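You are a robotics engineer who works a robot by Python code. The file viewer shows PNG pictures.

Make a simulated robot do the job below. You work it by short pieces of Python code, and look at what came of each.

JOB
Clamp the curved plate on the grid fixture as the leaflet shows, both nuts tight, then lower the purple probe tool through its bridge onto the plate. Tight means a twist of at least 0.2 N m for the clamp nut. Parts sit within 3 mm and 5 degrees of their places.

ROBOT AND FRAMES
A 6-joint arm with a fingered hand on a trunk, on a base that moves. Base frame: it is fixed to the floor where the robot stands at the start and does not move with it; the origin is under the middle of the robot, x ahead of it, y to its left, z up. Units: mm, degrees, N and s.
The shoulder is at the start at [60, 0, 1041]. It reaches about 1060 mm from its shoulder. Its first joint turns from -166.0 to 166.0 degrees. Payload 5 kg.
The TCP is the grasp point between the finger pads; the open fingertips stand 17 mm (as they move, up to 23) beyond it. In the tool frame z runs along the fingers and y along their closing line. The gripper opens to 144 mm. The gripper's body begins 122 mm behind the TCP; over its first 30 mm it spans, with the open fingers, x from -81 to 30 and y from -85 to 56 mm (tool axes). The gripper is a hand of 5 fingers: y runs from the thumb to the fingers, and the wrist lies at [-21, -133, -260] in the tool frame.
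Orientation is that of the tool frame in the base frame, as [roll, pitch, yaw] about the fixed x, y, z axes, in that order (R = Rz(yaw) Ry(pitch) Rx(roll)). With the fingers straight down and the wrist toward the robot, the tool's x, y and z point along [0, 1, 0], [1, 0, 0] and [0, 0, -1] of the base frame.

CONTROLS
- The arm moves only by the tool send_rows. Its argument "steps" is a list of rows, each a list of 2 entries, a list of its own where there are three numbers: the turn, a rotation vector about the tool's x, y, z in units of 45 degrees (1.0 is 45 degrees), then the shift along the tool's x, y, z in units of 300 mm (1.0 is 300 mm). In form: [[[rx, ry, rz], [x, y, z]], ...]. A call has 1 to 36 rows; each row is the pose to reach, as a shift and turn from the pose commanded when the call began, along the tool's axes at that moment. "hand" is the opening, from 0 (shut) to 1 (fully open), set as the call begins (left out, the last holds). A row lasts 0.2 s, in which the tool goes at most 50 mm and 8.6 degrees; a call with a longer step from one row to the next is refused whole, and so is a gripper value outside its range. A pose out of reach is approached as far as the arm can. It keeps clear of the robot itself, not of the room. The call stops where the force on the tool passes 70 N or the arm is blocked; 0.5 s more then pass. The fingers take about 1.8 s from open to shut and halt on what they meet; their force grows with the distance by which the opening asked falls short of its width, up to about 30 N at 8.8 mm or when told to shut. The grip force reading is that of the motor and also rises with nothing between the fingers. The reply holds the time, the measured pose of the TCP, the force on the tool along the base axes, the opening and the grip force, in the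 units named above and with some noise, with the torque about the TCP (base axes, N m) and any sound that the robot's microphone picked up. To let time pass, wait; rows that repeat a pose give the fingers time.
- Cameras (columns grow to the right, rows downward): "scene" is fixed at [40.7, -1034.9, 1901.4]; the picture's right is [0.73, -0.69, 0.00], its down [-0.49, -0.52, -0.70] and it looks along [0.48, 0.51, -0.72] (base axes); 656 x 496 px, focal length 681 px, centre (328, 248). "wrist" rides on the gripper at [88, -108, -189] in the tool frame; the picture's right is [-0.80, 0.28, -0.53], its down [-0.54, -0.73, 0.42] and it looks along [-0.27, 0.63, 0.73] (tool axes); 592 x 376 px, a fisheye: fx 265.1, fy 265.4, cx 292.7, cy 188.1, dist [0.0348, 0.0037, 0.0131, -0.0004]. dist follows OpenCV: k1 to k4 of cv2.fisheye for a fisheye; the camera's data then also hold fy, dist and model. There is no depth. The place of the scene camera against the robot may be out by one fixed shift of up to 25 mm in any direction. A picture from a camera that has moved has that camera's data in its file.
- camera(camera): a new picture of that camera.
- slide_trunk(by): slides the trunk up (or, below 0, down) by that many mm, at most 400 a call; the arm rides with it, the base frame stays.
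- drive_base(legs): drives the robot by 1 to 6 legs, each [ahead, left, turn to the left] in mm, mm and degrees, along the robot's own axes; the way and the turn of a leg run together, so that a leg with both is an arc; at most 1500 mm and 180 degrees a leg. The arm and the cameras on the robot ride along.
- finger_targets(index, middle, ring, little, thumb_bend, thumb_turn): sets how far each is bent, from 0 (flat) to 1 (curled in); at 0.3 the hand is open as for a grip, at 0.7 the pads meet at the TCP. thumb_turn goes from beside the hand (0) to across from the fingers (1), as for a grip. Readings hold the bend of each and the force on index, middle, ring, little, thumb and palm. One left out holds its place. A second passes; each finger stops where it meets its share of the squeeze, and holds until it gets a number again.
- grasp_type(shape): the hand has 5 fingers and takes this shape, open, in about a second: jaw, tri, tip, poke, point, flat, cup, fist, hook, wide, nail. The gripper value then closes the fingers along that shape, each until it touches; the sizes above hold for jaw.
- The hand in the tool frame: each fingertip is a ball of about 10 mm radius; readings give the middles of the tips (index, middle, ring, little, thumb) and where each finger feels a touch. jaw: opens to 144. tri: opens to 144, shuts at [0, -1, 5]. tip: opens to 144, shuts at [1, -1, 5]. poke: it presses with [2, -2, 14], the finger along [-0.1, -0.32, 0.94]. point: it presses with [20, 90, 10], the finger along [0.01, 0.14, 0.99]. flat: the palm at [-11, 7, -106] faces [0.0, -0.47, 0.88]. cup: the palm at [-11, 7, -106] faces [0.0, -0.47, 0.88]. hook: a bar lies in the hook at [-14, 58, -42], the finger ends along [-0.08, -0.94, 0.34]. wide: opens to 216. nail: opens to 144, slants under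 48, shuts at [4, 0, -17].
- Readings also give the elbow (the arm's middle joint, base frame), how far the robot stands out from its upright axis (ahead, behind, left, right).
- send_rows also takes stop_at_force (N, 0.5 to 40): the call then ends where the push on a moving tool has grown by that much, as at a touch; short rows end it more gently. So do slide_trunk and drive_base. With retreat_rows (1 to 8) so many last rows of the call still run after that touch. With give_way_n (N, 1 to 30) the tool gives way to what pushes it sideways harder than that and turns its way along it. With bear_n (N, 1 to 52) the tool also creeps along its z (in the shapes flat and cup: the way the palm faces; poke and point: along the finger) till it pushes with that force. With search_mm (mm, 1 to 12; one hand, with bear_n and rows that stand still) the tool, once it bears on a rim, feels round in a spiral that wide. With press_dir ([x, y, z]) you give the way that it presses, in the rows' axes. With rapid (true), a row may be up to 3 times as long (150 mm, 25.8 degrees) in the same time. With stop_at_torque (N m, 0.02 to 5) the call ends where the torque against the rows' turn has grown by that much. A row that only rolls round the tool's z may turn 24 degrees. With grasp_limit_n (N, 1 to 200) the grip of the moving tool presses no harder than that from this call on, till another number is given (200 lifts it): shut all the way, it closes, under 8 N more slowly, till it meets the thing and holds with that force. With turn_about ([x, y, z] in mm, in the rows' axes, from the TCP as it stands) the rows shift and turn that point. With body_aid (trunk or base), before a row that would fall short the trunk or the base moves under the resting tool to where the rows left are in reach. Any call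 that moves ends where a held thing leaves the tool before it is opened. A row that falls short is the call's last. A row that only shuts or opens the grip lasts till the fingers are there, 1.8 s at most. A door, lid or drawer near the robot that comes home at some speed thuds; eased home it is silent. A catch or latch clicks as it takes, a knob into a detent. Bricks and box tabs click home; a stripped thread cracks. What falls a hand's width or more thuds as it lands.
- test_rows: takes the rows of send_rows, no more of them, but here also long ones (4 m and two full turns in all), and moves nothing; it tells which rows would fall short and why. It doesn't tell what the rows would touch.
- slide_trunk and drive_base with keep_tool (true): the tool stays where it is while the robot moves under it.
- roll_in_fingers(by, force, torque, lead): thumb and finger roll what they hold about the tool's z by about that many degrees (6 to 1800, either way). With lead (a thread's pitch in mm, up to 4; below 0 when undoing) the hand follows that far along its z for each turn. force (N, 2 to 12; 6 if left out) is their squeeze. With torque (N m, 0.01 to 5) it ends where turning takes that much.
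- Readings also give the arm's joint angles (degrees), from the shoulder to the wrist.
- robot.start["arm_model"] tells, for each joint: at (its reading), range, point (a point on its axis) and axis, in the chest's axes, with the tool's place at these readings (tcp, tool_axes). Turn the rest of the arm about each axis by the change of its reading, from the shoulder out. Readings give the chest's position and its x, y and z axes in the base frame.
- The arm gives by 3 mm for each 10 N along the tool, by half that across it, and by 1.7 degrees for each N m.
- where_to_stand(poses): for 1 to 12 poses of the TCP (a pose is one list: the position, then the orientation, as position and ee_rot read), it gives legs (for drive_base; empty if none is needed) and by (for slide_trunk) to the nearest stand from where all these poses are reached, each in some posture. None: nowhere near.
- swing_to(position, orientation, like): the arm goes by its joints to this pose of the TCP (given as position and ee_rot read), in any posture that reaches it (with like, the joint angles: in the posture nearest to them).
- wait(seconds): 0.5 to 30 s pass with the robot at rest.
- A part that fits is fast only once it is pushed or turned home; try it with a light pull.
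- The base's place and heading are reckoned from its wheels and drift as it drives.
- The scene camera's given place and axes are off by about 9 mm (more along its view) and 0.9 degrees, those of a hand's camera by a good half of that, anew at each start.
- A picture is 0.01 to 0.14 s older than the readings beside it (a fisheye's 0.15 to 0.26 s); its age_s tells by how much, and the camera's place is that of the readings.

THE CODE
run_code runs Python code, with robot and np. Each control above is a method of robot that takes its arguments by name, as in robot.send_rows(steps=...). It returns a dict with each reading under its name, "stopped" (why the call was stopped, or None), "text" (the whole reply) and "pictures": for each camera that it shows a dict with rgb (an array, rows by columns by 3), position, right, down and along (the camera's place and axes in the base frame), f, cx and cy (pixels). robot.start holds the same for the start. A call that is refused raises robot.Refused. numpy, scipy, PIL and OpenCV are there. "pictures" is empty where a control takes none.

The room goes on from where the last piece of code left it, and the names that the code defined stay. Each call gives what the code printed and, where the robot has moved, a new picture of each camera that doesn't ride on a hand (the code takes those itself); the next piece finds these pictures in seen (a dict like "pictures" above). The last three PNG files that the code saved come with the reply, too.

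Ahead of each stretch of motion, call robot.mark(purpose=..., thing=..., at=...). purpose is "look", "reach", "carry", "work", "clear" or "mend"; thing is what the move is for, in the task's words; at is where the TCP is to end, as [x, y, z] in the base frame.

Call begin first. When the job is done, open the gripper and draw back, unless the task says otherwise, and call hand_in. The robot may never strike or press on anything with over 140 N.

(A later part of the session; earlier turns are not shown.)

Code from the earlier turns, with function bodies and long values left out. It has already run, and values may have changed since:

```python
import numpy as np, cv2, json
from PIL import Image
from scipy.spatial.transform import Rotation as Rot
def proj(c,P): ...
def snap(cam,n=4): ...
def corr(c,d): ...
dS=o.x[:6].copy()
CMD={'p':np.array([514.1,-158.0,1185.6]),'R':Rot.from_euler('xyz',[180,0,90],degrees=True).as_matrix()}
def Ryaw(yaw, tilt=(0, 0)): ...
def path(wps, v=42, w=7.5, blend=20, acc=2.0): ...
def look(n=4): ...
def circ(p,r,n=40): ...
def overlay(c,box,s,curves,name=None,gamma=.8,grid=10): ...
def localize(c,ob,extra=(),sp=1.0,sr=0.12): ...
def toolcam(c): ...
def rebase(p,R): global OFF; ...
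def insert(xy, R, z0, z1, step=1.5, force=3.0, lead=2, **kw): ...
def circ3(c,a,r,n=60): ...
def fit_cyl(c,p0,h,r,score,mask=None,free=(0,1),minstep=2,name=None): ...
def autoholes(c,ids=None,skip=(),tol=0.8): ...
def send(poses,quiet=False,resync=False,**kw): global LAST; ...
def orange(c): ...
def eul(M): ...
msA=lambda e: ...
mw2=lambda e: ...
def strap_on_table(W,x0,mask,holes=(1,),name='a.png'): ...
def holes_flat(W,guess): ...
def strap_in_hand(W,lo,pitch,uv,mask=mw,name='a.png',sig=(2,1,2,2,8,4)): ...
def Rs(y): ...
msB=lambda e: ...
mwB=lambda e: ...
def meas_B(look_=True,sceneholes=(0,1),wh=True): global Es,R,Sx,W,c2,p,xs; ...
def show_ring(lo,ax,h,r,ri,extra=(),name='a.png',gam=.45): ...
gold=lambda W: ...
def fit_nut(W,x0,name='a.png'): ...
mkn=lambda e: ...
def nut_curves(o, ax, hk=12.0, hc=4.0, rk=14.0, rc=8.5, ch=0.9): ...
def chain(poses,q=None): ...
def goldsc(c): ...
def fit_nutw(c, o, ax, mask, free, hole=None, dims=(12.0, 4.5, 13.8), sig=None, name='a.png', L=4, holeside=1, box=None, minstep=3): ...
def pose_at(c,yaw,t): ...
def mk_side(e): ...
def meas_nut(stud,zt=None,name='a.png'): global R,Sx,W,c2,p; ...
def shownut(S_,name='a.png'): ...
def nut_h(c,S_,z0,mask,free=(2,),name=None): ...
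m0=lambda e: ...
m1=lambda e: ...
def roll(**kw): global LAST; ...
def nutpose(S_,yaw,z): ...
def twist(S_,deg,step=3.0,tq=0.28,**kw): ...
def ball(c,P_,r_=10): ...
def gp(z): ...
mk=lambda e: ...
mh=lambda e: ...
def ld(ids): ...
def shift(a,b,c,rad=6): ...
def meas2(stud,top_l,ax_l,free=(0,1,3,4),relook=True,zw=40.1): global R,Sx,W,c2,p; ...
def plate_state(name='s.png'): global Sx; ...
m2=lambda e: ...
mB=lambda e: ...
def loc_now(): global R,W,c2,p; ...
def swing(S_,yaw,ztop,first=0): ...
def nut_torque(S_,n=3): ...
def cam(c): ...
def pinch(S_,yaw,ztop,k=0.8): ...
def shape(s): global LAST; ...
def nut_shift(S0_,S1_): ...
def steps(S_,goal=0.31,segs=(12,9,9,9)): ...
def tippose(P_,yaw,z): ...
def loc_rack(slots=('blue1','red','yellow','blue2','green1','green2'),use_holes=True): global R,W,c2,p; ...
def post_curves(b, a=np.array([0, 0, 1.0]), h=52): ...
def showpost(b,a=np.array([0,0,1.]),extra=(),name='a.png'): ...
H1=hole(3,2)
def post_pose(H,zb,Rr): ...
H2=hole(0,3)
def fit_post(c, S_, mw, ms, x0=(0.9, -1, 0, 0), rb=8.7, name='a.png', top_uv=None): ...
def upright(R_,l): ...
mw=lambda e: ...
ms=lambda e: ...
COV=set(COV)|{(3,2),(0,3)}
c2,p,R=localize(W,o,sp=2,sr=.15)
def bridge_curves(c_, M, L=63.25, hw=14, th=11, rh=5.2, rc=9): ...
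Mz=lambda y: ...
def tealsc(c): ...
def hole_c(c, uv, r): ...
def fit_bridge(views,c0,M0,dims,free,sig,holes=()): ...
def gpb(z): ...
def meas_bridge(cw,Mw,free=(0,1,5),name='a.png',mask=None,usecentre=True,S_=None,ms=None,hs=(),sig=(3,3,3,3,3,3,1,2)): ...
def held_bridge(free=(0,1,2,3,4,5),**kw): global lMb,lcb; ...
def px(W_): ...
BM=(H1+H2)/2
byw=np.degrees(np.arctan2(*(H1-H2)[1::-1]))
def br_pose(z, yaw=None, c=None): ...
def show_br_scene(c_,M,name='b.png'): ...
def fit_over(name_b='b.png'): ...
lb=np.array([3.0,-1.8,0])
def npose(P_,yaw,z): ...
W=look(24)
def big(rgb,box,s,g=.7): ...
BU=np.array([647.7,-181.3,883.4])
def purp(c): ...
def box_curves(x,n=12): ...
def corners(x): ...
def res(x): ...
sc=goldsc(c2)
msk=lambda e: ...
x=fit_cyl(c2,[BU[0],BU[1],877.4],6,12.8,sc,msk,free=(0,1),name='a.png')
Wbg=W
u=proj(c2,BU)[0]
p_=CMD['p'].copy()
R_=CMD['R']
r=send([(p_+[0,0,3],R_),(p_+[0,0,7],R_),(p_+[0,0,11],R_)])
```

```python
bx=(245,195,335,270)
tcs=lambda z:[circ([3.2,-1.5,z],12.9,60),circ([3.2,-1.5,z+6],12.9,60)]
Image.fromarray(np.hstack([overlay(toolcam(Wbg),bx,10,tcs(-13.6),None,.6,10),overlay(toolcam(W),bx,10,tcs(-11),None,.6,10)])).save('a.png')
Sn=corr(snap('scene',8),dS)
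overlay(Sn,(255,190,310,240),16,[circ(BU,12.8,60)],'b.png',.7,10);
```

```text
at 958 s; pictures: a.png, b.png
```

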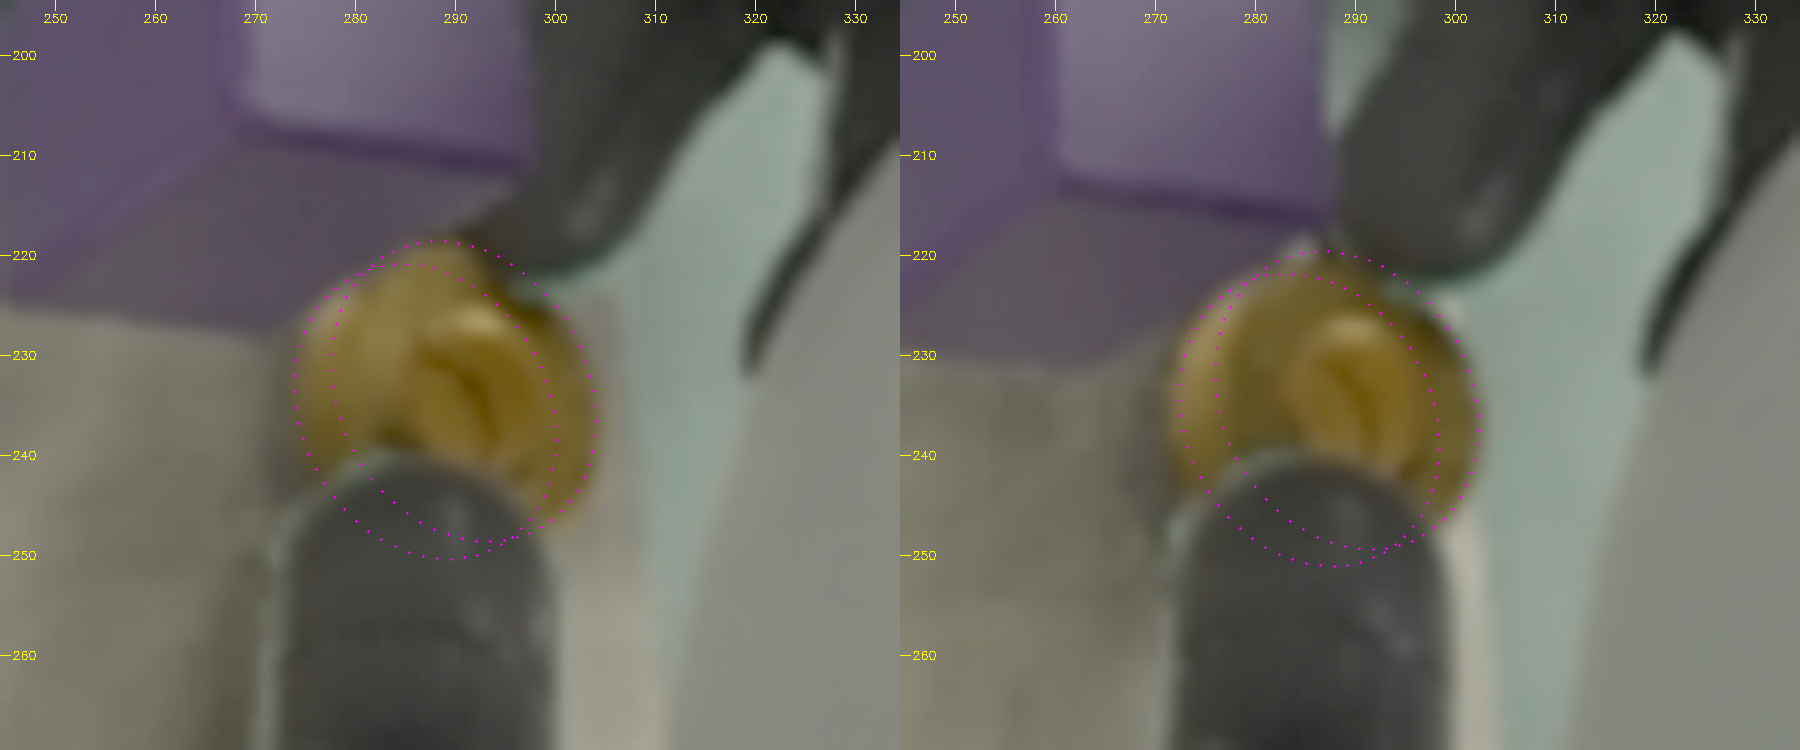

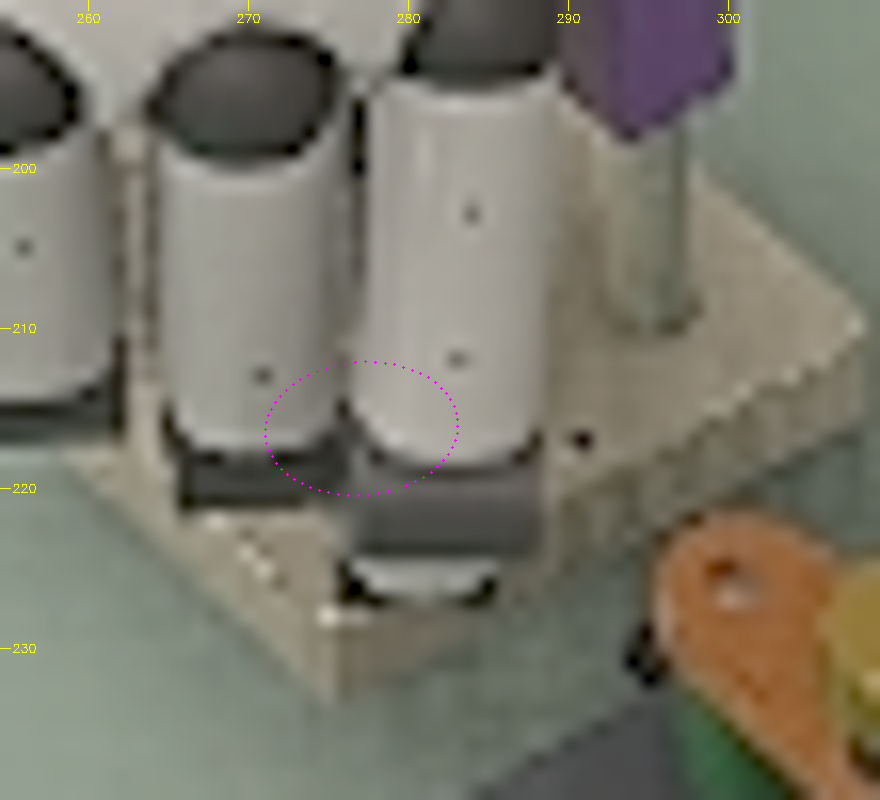

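```python
rebase(p,R)
lbu=np.array([3.2,-1.7,0])
def bpose(P_,yaw,z): Rr=Ryaw(yaw); return (np.array([P_[0],P_[1],z])-Rr@lbu,Rr)
p_=CMD['p'].copy(); R_=CMD['R']
pre=[(p_+[0,0,4],R_),(p_+[0,0,12],R_)]
CMD['p']=pre[-1][0]
ps=path([(np.array([p_[0],p_[1],974]),Ryaw(-30)),bpose(BM,-15,974),bpose(BM,-15,964)],26,5,25,1.5); CMD['p']=p_
ps=pre+ps+[ps[-1]]*2; print(len(ps)); print(np.round([q[0] for q in ps],0).tolist())
r=send(ps); print(r['fingertips'][0],r['fingertips'][4],r.get('touch'))
print(loc_now()); print(p,eul(R))
Wbh=W
Image.fromarray(cv2.resize(W['rgb'],None,fx=1.6,fy=1.6)).save('w.png')
bx=(245,195,335,270)
Image.fromarray(np.hstack([overlay(toolcam(W),bx,10,tcs(-11),None,.6,10),overlay(c2,bx,10,[circ([BM[0],BM[1],943.4],9,60)],None,.6,10)])).save('a.png')
```

```text
17
[[645.0, -181.0, 884.0], [645.0, -181.0, 892.0], [645.0, -181.0, 900.0], [645.0, -181.0, 922.0], [645.0, -181.0, 946.0], [645.0, -184.0, 967.0], [646.0, -201.0, 974.0], [647.0, -224.0, 974.0], [649.0, -248.0, 974.0], [650.0, -272.0, 974.0], [651.0, -296.0, 974.0], [653.0, -320.0, 974.0], [654.0, -344.0, 974.0], [655.0, -361.0, 968.0], [655.0, -364.0, 964.0], [655.0, -364.0, 964.0], [655.0, -364.0, 964.0]]
{'stopped': None, 'time_s': 962.0, 'position': [658.5, -368.5, 964.7], 'ee_rot': [179.9, 0.3, -15.0], 'contact_force': [0.7, 0.5, -1.1], 'ft_torque': [-0.01, 0.0, -0.03], 'gripper_width': 16.4, 'gripper_force': 7.1, 'finger forces': [6.1, 0.0, 0.0, 0.0, 6.5, 0.0], 'joint angles': [10.4, 8.5, 0.0, 99.4, -65.9, 94.1, 76.2]}
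[4.1, 16.6, -14.7] [3.3, -23.1, -16.9] [[1.6, 10.2, -9.2], None, None, None, [1.0, -15.4, -6.9]]
loc n 7 rms 0.11 corr [ 0.52 -1.35  2.77 -0.23  0.34 -0.24] tcp [ 656.35 -366.32  964.36] OFF [ 0.97 -1.94  0.36] rot [ 0.04 -0.62  0.08]
7
[ 656.35 -366.32  964.36] [ -15.08    0.62 -179.96]
at 962 s; pictures: scene, w.png, a.png
```

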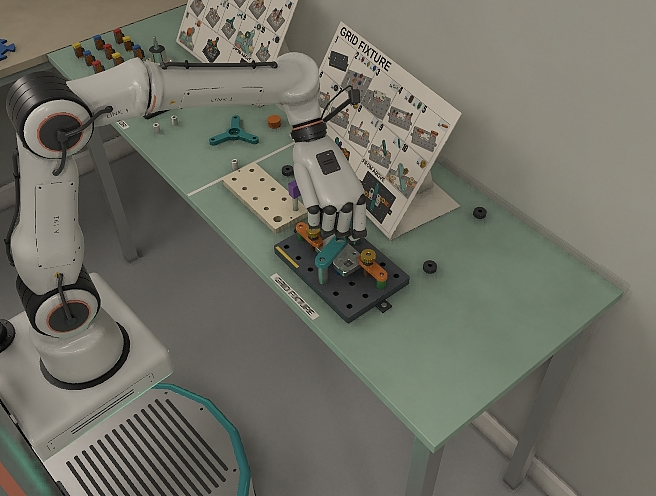

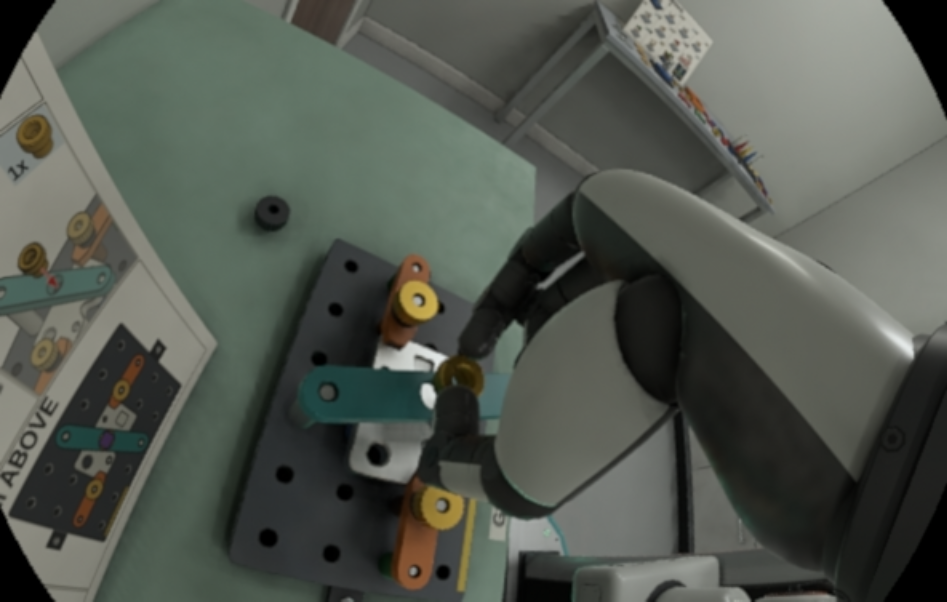

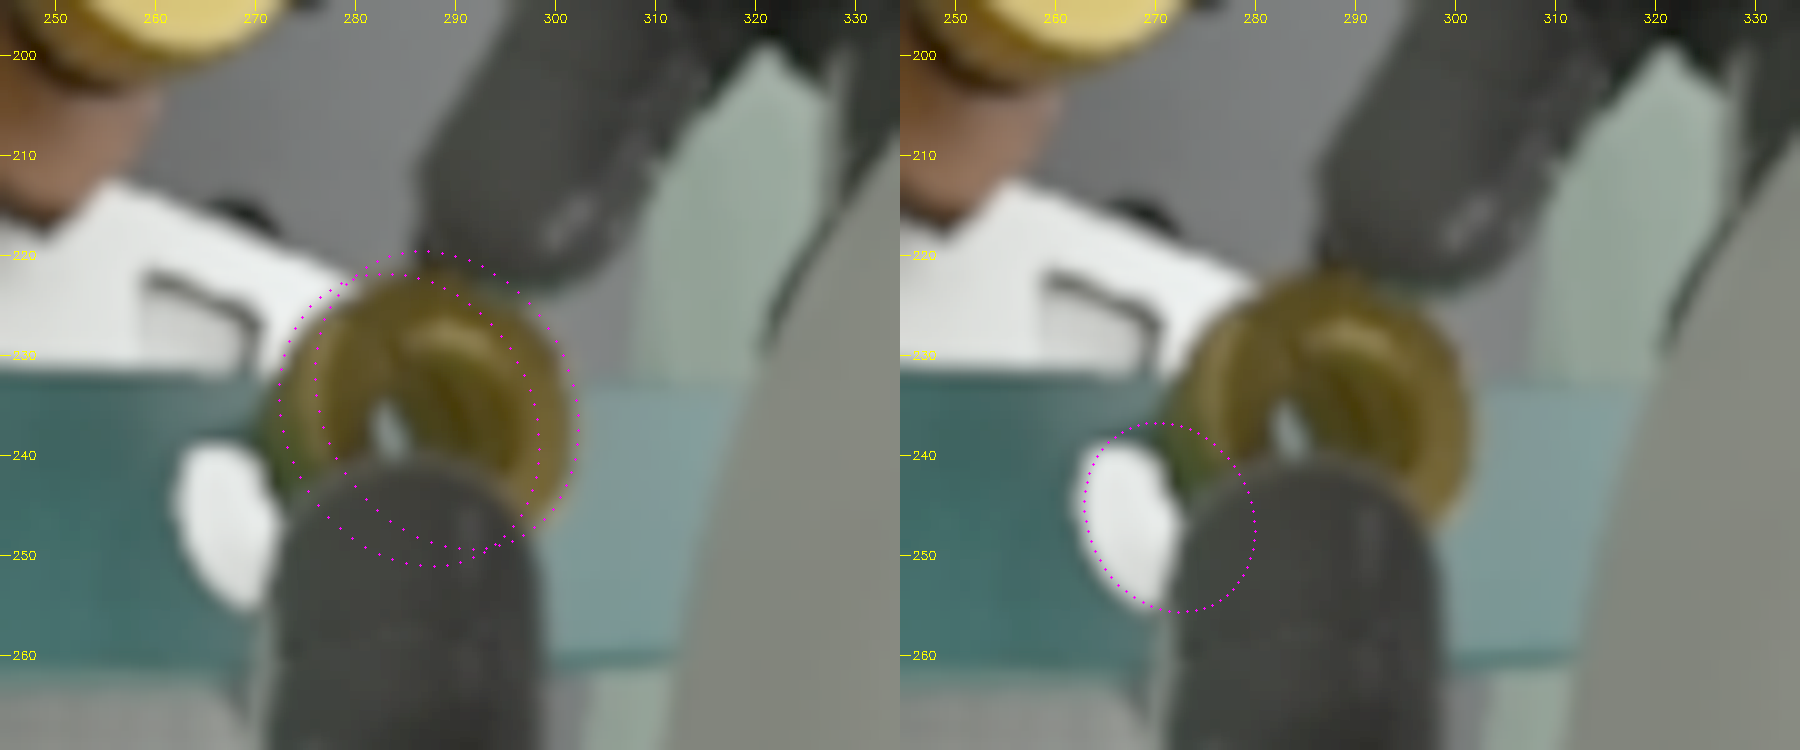

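```python
W=look(32); W['r']=Wbh['r']; tc=toolcam(W)
def bush_curves(x,L=11,rs=8.8,rb=6.3):
    a=Rot.from_rotvec(np.radians([x[3],x[4],0])).apply([0,0,1]); t=np.array(x[:3])
    return [circ3(t,a,13),circ3(t+6*a,a,13),circ3(t+(6+L)*a,a,rs),circ3(t+(6+L)*a,a,rb),circ3(t,a,rb+1.2)]
bx=(258,213,308,263)
x0=[3.0,-2.6,-10.5,0,0]
Image.fromarray(np.hstack([overlay(tc,bx,18,[],None,.55,5),overlay(tc,bx,18,bush_curves(x0),None,.55,5)])).save('a.png')
Image.fromarray(big(W['rgb'],(0,60,60,190),8,.7)).save('b.png')
Sn=corr(snap('scene',12),dS)
overlay(Sn,(315,215,365,265),16,[circ([BM[0],BM[1],943.4],9,60)]+[(c@R.T+p) for c in bush_curves(x0)[:3]],'c.png',.7,10);
```

```text
at 962 s; pictures: a.png, b.png, c.png
```

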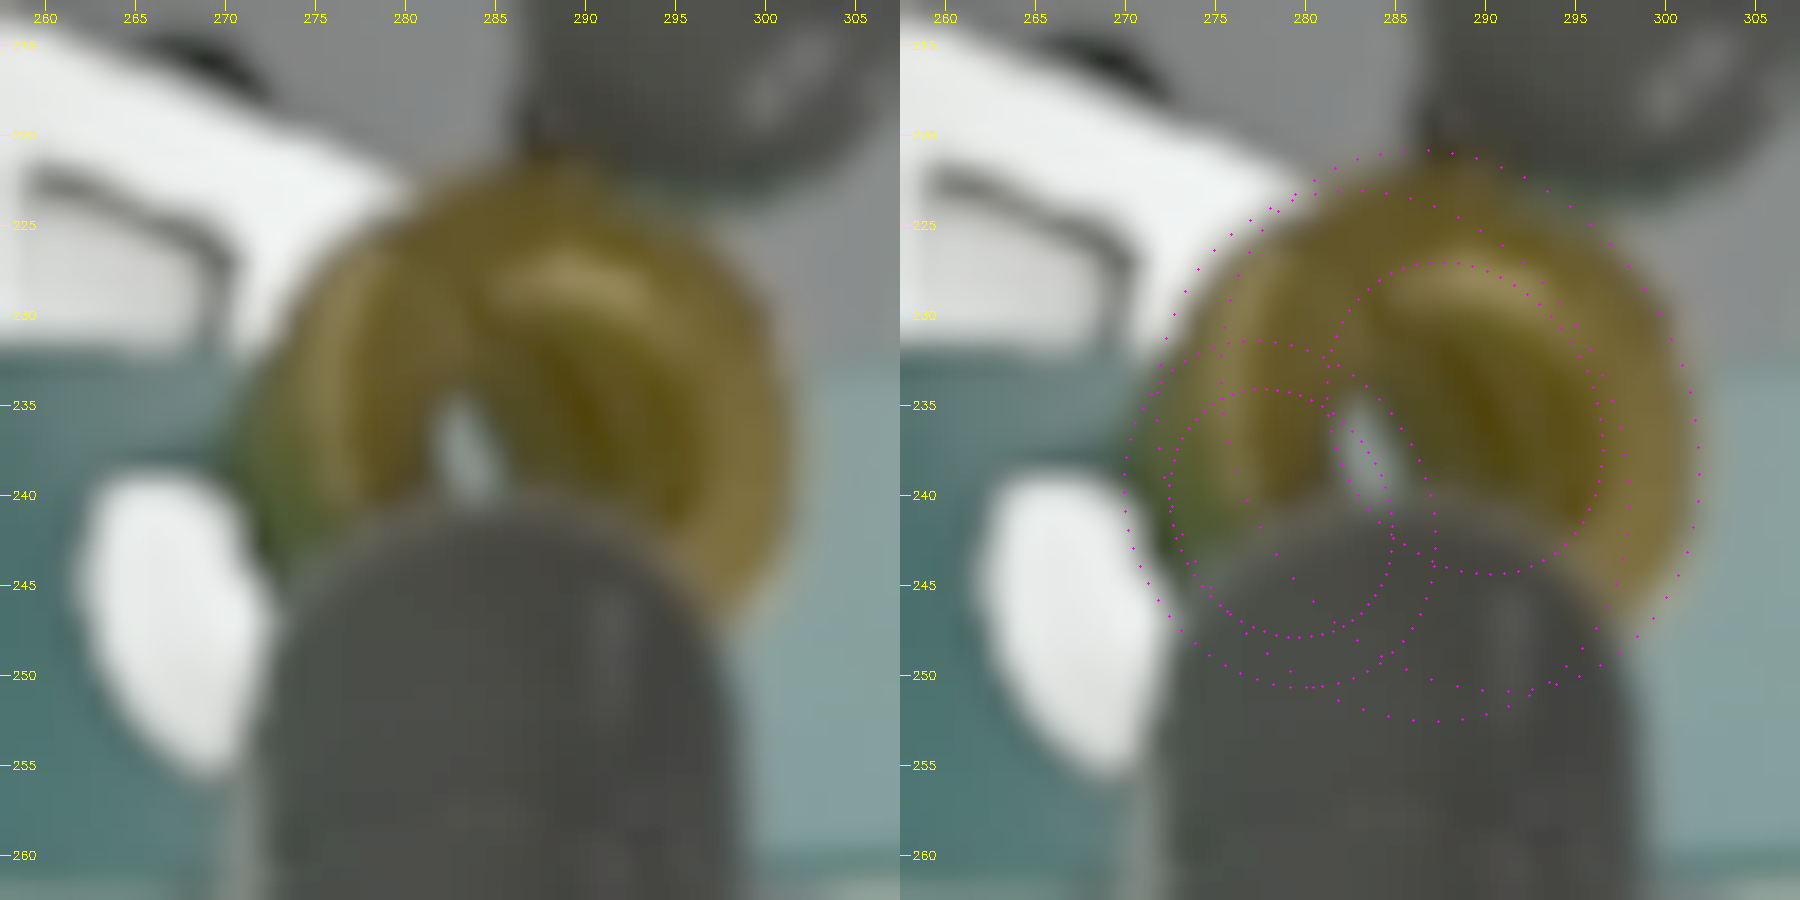

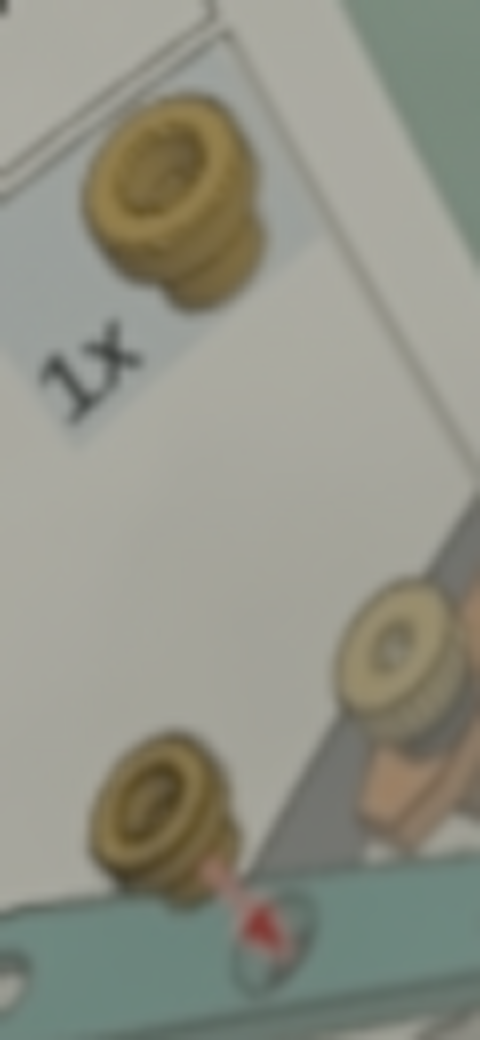

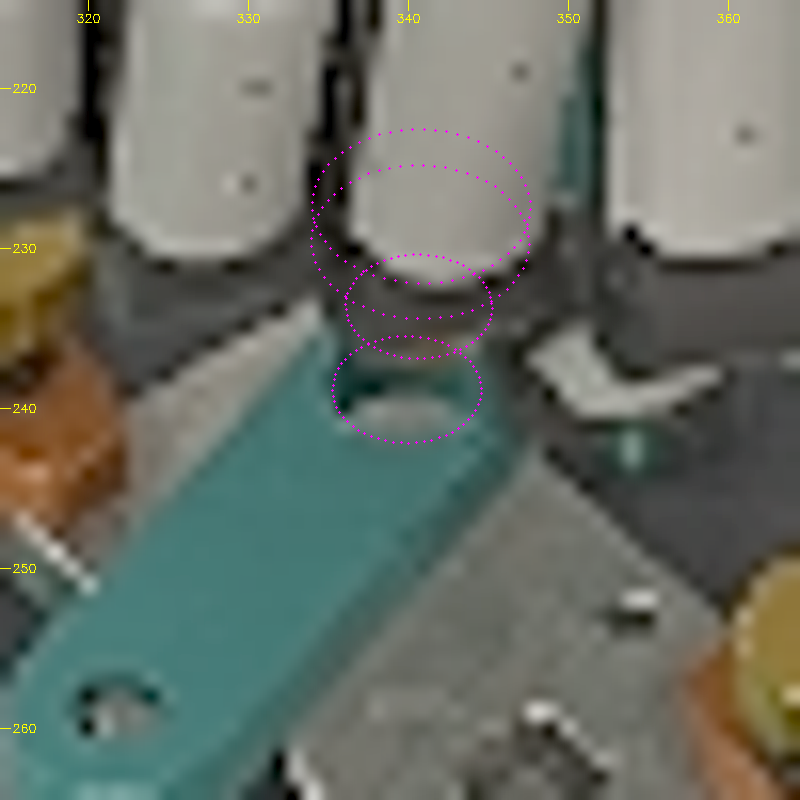

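```python
o=autoholes(W,skip=COV); c2,p,R=localize(W,o,sp=2.5,sr=.25)
print('bush bottom',p+R@[2.8,-3.3,6.5])
def brc(x):
    u=np.array([np.cos(np.radians(x[2])),np.sin(np.radians(x[2])),0]); v=np.array([-u[1],u[0],0]); c=np.array([x[0],x[1],943.4])
    Lh=np.linalg.norm(np.array(H1[:2])-np.array(H2[:2]))/2
    return [circ(c,9,60),circ(c-[0,0,11],9,60),circ(c+Lh*u,13.5,60),circ(c+Lh*u,5,40),np.linspace(c+13.5*v-Lh*u,c+13.5*v+Lh*u,80),np.linspace(c-13.5*v-Lh*u,c-13.5*v+Lh*u,80)]
overlay(c2,(180,220,325,272),13,brc([BM[0],BM[1],byw]),'a.png',1.0,5);
```

```text
loc n 7 rms 0.11 corr [ 0.53 -1.39  2.78 -0.23  0.34 -0.25] tcp [ 656.35 -366.34  964.36] OFF [ 0.97 -1.95  0.36] rot [ 0.05 -0.62  0.08]
bush bottom [ 659.85 -363.85  957.83]
at 962 s; pictures: a.png
```

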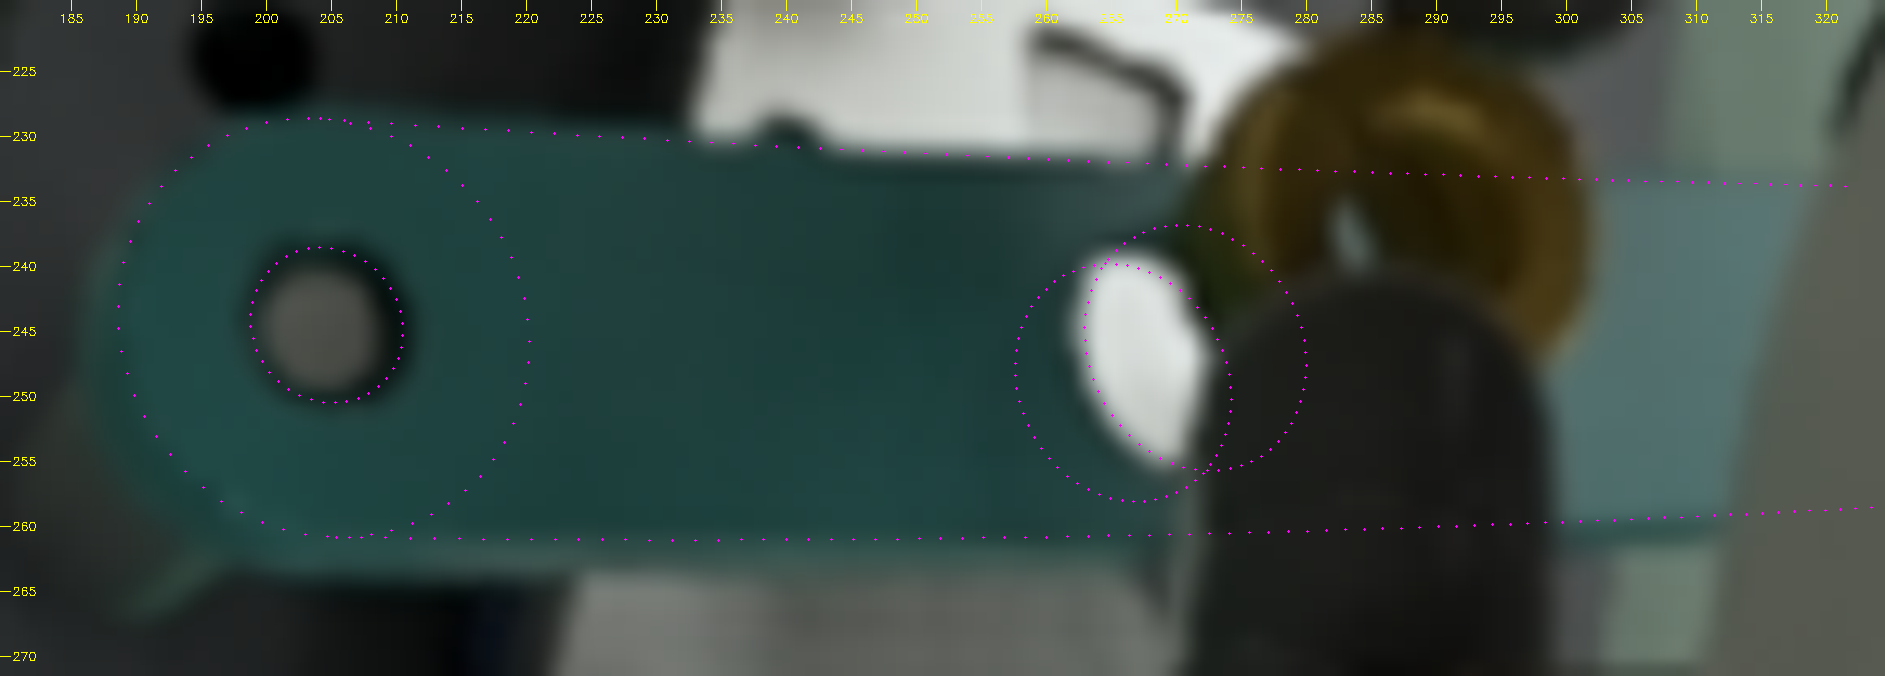

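```python
rebase(p,R)
lbu=np.array([2.8,-3.3,6.5])
Rt=Ryaw(-15); tp=np.array([BM[0]+0.1,BM[1],0])-Rt@lbu
r=insert(tp[:2],Rt,953.5,937.0,step=1.5,force=2.5,lead=3)
print(loc_now()); print(p,eul(R),'bush bottom',p+R@lbu)
bx=(250,208,315,268)
Image.fromarray(np.hstack([overlay(toolcam(W),bx,14,bush_curves([2.8,-3.3,-10.5,0,0])[:2],None,.55,5),overlay(c2,bx,14,[circ([BM[0],BM[1],943.4],13,60),circ([BM[0],BM[1],949.4],13,60)],None,.55,5)])).save('a.png')
```

```text
{'stopped': "stopped in row 6: the force on the tool changed by as much as was asked; the commanded pose now lies on the row's line, as far along as the tool got", 'time_s': 963.8, 'position': [657.6, -368.3, 951.5], 'ee_rot': [180.0, -0.5, -15.1], 'contact_force': [0.5, 0.2, 0.2], 'ft_torque': [0.0, -0.01, -0.02], 'gripper_width': 16.6, 'gripper_force': 6.8, 'finger forces': [6.3, 0.0, 0.0, 0.0, 6.8, 0.0], 'joint angles': [10.4, 8.2, 0.0, 101.6, -65.2, 91.3, 79.1]}
tips [3.8, 16.7, -15.8] [3.3, -23.1, -16.9] [[2.1, 9.9, -8.9], None, None, None, [0.3, -14.8, -7.6]]
loc n 6 rms 0.06 corr [ 0.23 -0.72  0.88  0.02 -0.   -0.1 ] tcp [ 654.75 -365.86  951.8 ] OFF [-0.7   0.18  0.36] rot [-0.02  0.47  0.03]
6
[ 654.75 -365.86  951.8 ] [-15.03  -0.47 179.98] bush bottom [ 658.36 -363.41  945.32]
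at 964 s; pictures: scene, a.png
```

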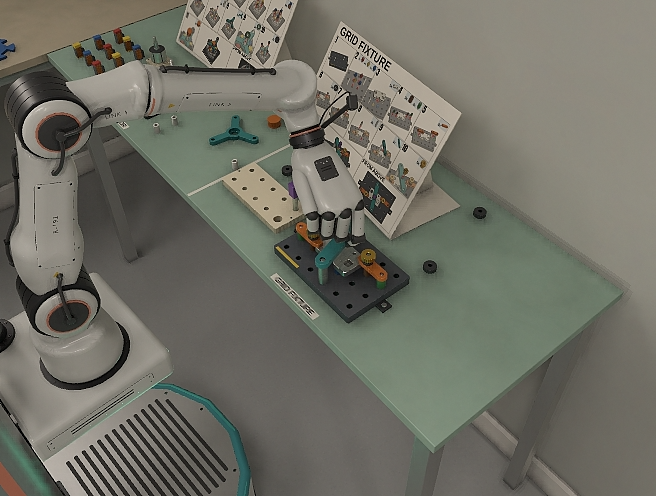

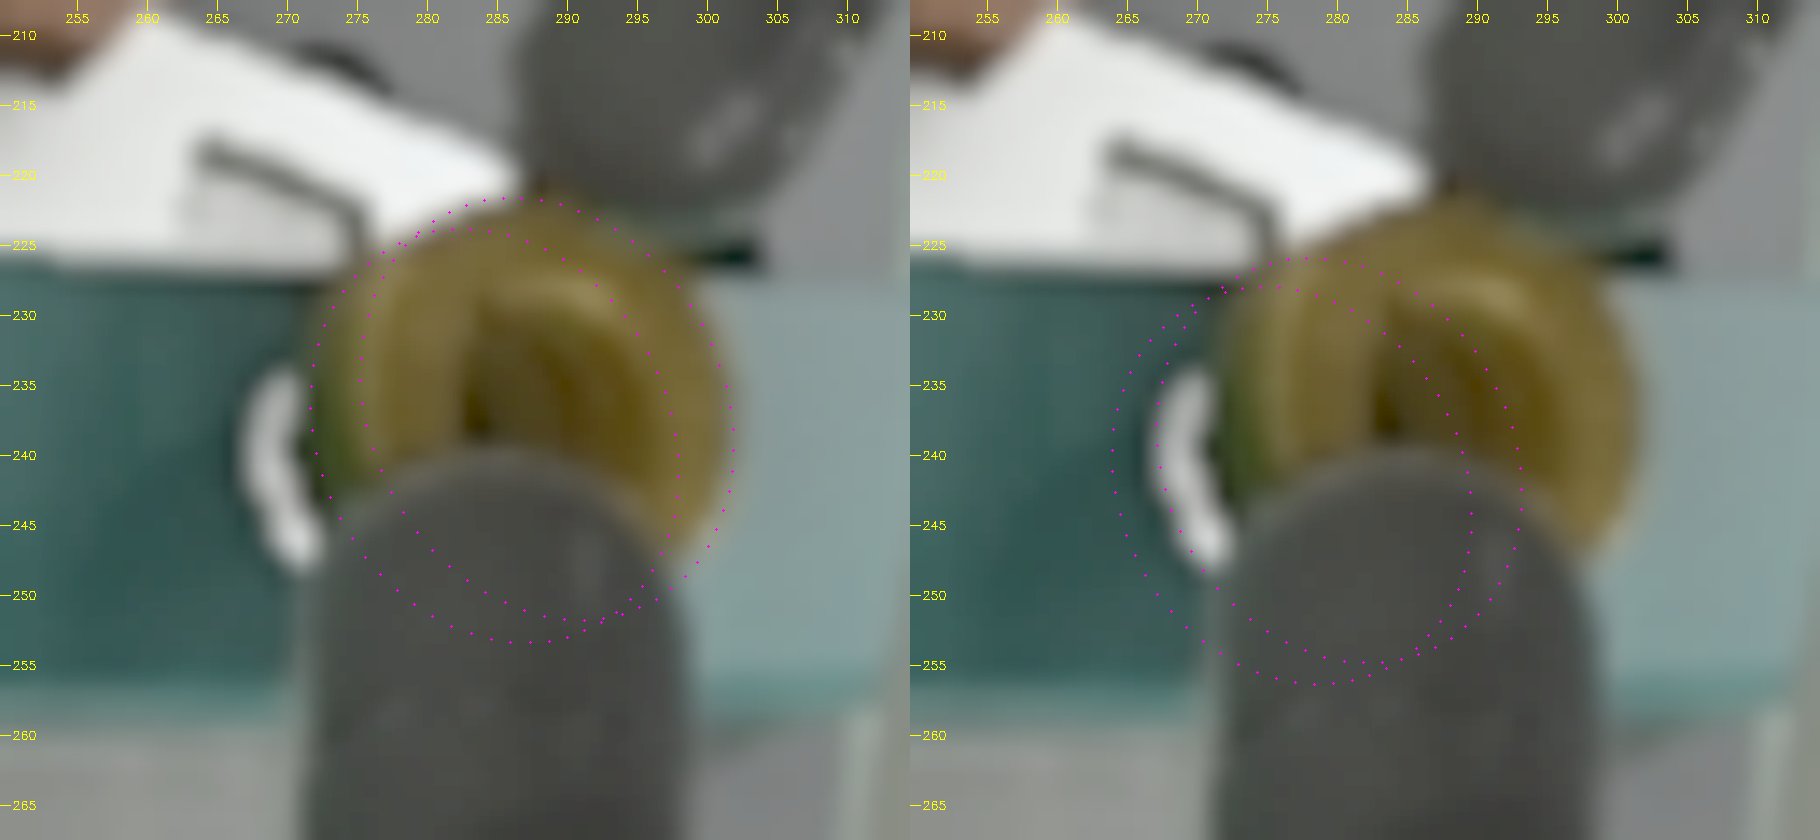

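```python
Wb2=look(32); o=autoholes(Wb2,skip=COV); c2,p,R=localize(Wb2,o,sp=2.5,sr=.25); W=Wb2
bx=(260,218,305,258)
xh=[2.8,-3.3,-10.5,0,0]
Wb1=Wbh
a=overlay(c2,bx,20,[circ([BM[0],BM[1],943.4],9,60)],None,.6,5)
b=overlay(toolcam(W),bx,20,bush_curves(xh),None,.6,5)
Image.fromarray(np.hstack([a,b])).save('a.png')
Sn=corr(snap('scene',16),dS)
bs=(322,222,358,254)
Image.fromarray(np.hstack([overlay(Sn,bs,24,[],None,.6,10),overlay(Sn,bs,24,[circ([BM[0],BM[1],943.4],9,60)]+[(c@R.T+p) for c in bush_curves(xh)[:3]],None,.6,10)])).save('c.png')
u=proj(Sn,[647.7,-181.3,877.4])[0]
overlay(Sn,(int(u[0])-12,int(u[1])-10,int(u[0])+12,int(u[1])+10),30,[circ([647.7,-181.3,877.4],9,60)],'b.png',.8,10);
```

```text
loc n 6 rms 0.06 corr [ 0.23 -0.7   0.87  0.02 -0.   -0.1 ] tcp [ 654.75 -365.85  951.8 ] OFF [-0.7   0.18  0.36] rot [-0.03  0.47  0.03]
at 964 s; pictures: a.png, c.png, b.png
```

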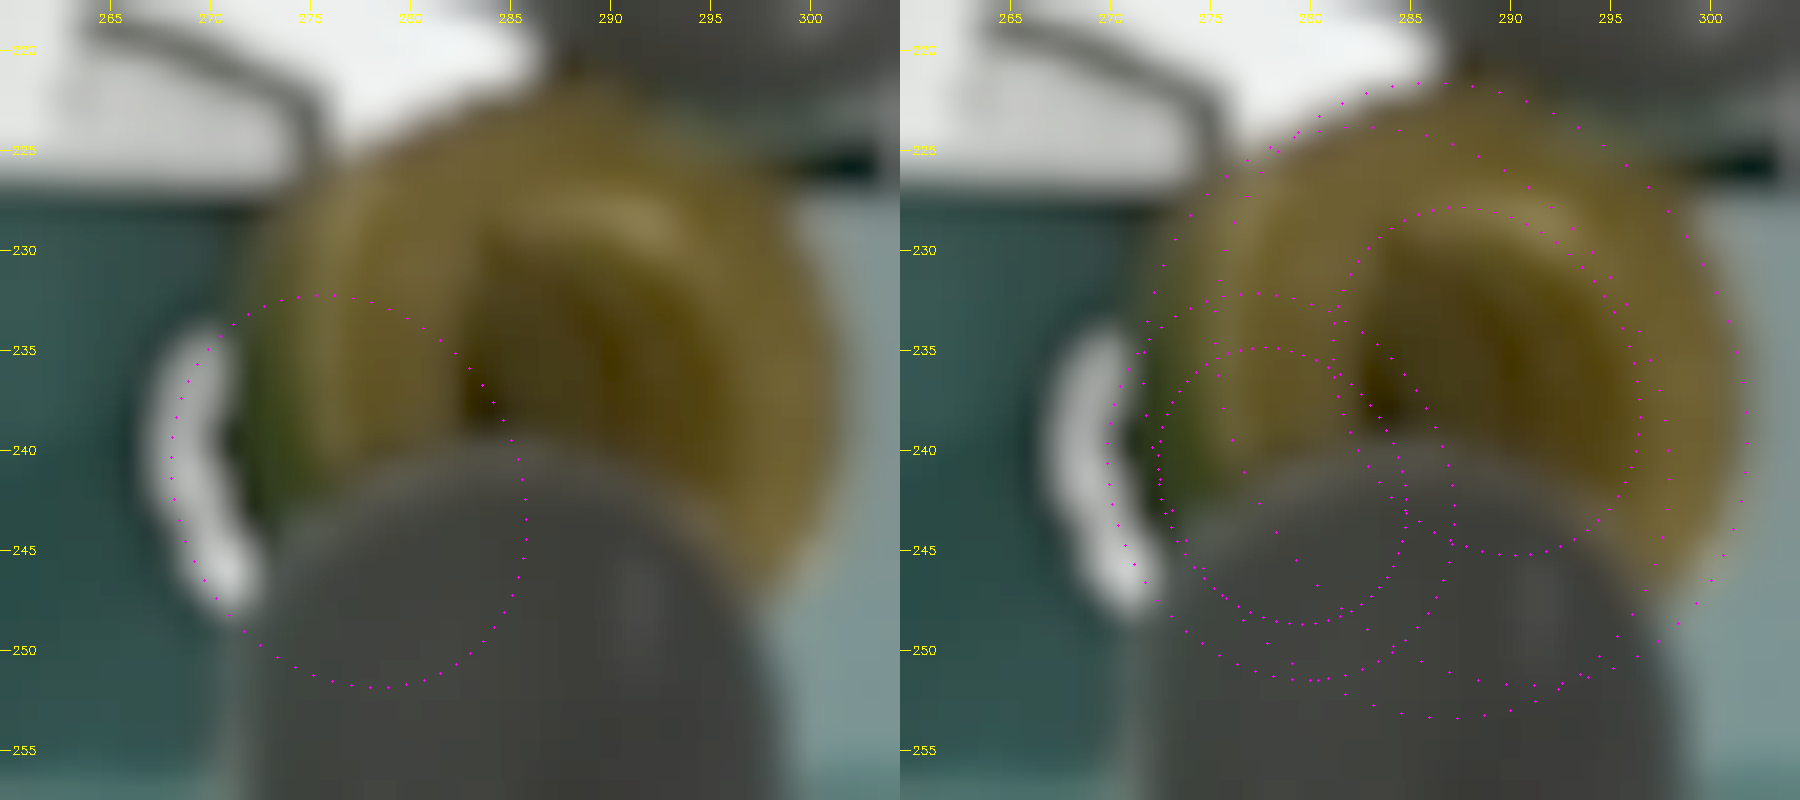

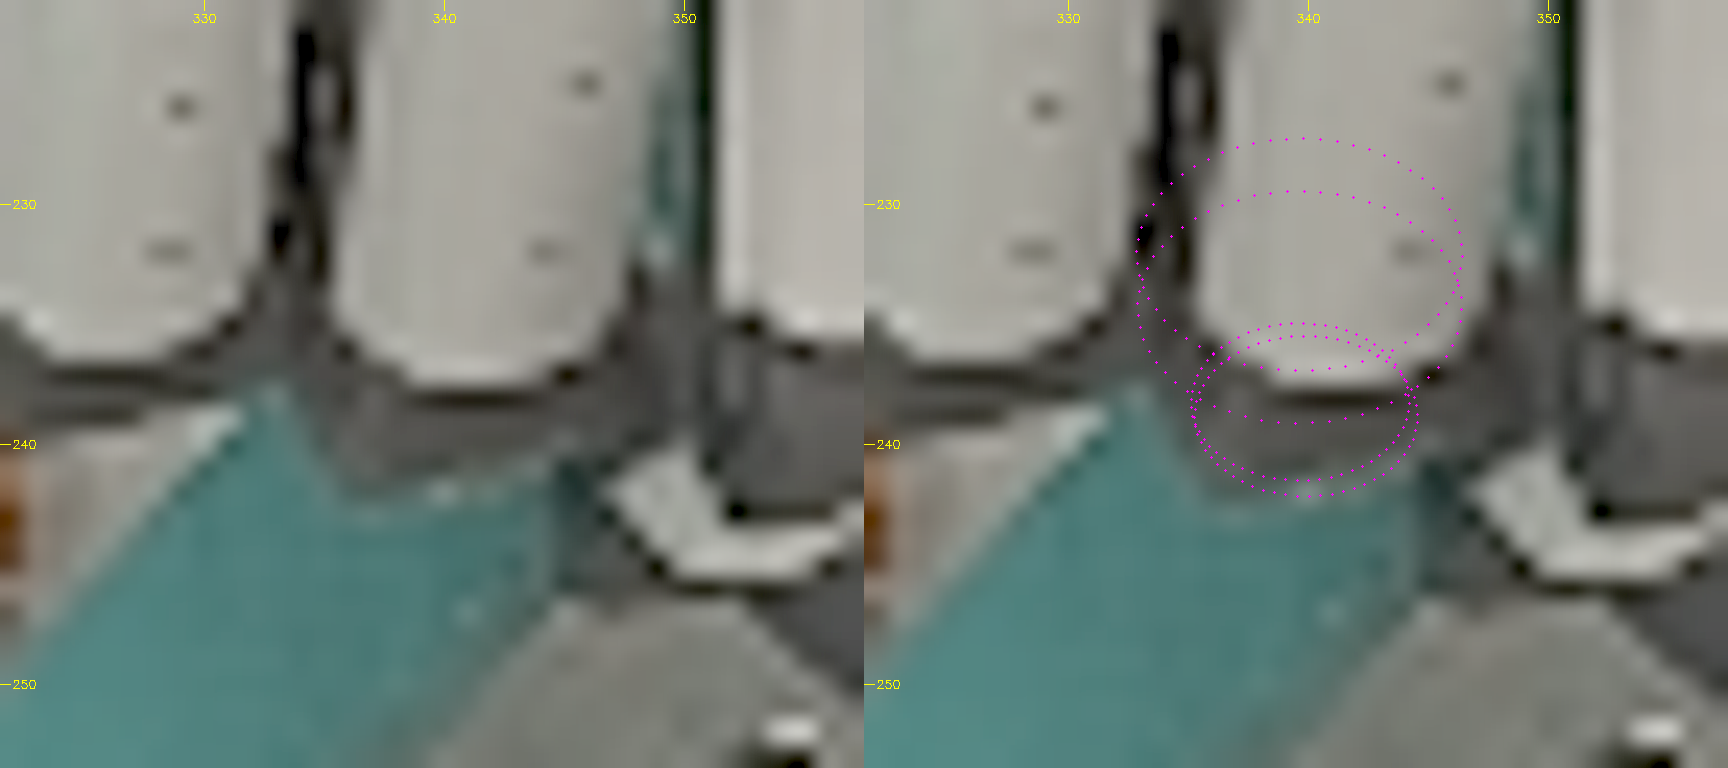

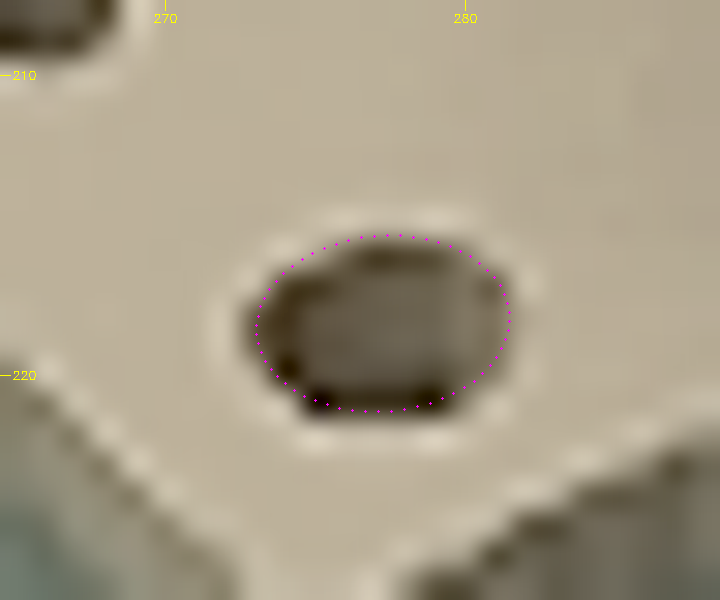

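```python
rebase(p,R)
tp=p[:2]+np.array([0.8,-0.1])
r=insert(tp,R,951.6,937.0,step=1.5,force=4,lead=1)
print(loc_now()); print(p,eul(R),'bush bottom',p+R@lbu)
bx=(250,208,315,268)
Image.fromarray(np.hstack([overlay(toolcam(W),bx,14,bush_curves([2.8,-3.3,-10.5,0,0])[:2],None,.55,5),overlay(c2,bx,14,[circ([BM[0],BM[1],943.4],13,60),circ([BM[0],BM[1],949.4],13,60)],None,.55,5)])).save('a.png')
```

```text
{'stopped': "stopped in row 11: the force on the tool changed by as much as was asked; the commanded pose now lies on the row's line, as far along as the tool got", 'time_s': 966.5, 'position': [658.0, -369.5, 942.0], 'ee_rot': [-179.9, -0.5, -15.1], 'contact_force': [0.0, -0.3, 0.5], 'ft_torque': [-0.01, 0.01, -0.04], 'gripper_width': 16.1, 'gripper_force': 7.6, 'finger forces': [5.9, 0.0, 0.1, 0.0, 6.7, 0.0], 'joint angles': [10.5, 8.7, 0.0, 102.5, -64.8, 89.8, 80.5]}
tips [3.8, 16.7, -15.8] [3.3, -23.1, -16.9] [[2.7, 10.2, -8.8], None, None, None, [1.3, -15.0, -6.9]]
loc n 6 rms 0.06 corr [ 0.8  -0.88  1.2  -0.18  0.05 -0.14] tcp [ 655.16 -366.52  941.02] OFF [-0.4  -0.57 -0.83] rot [ 0.08 -0.03  0.02]
6
[ 655.16 -366.52  941.02] [ -15.05   -0.44 -179.95] bush bottom [ 658.77 -364.07  934.55]
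at 966 s; pictures: scene, a.png
```

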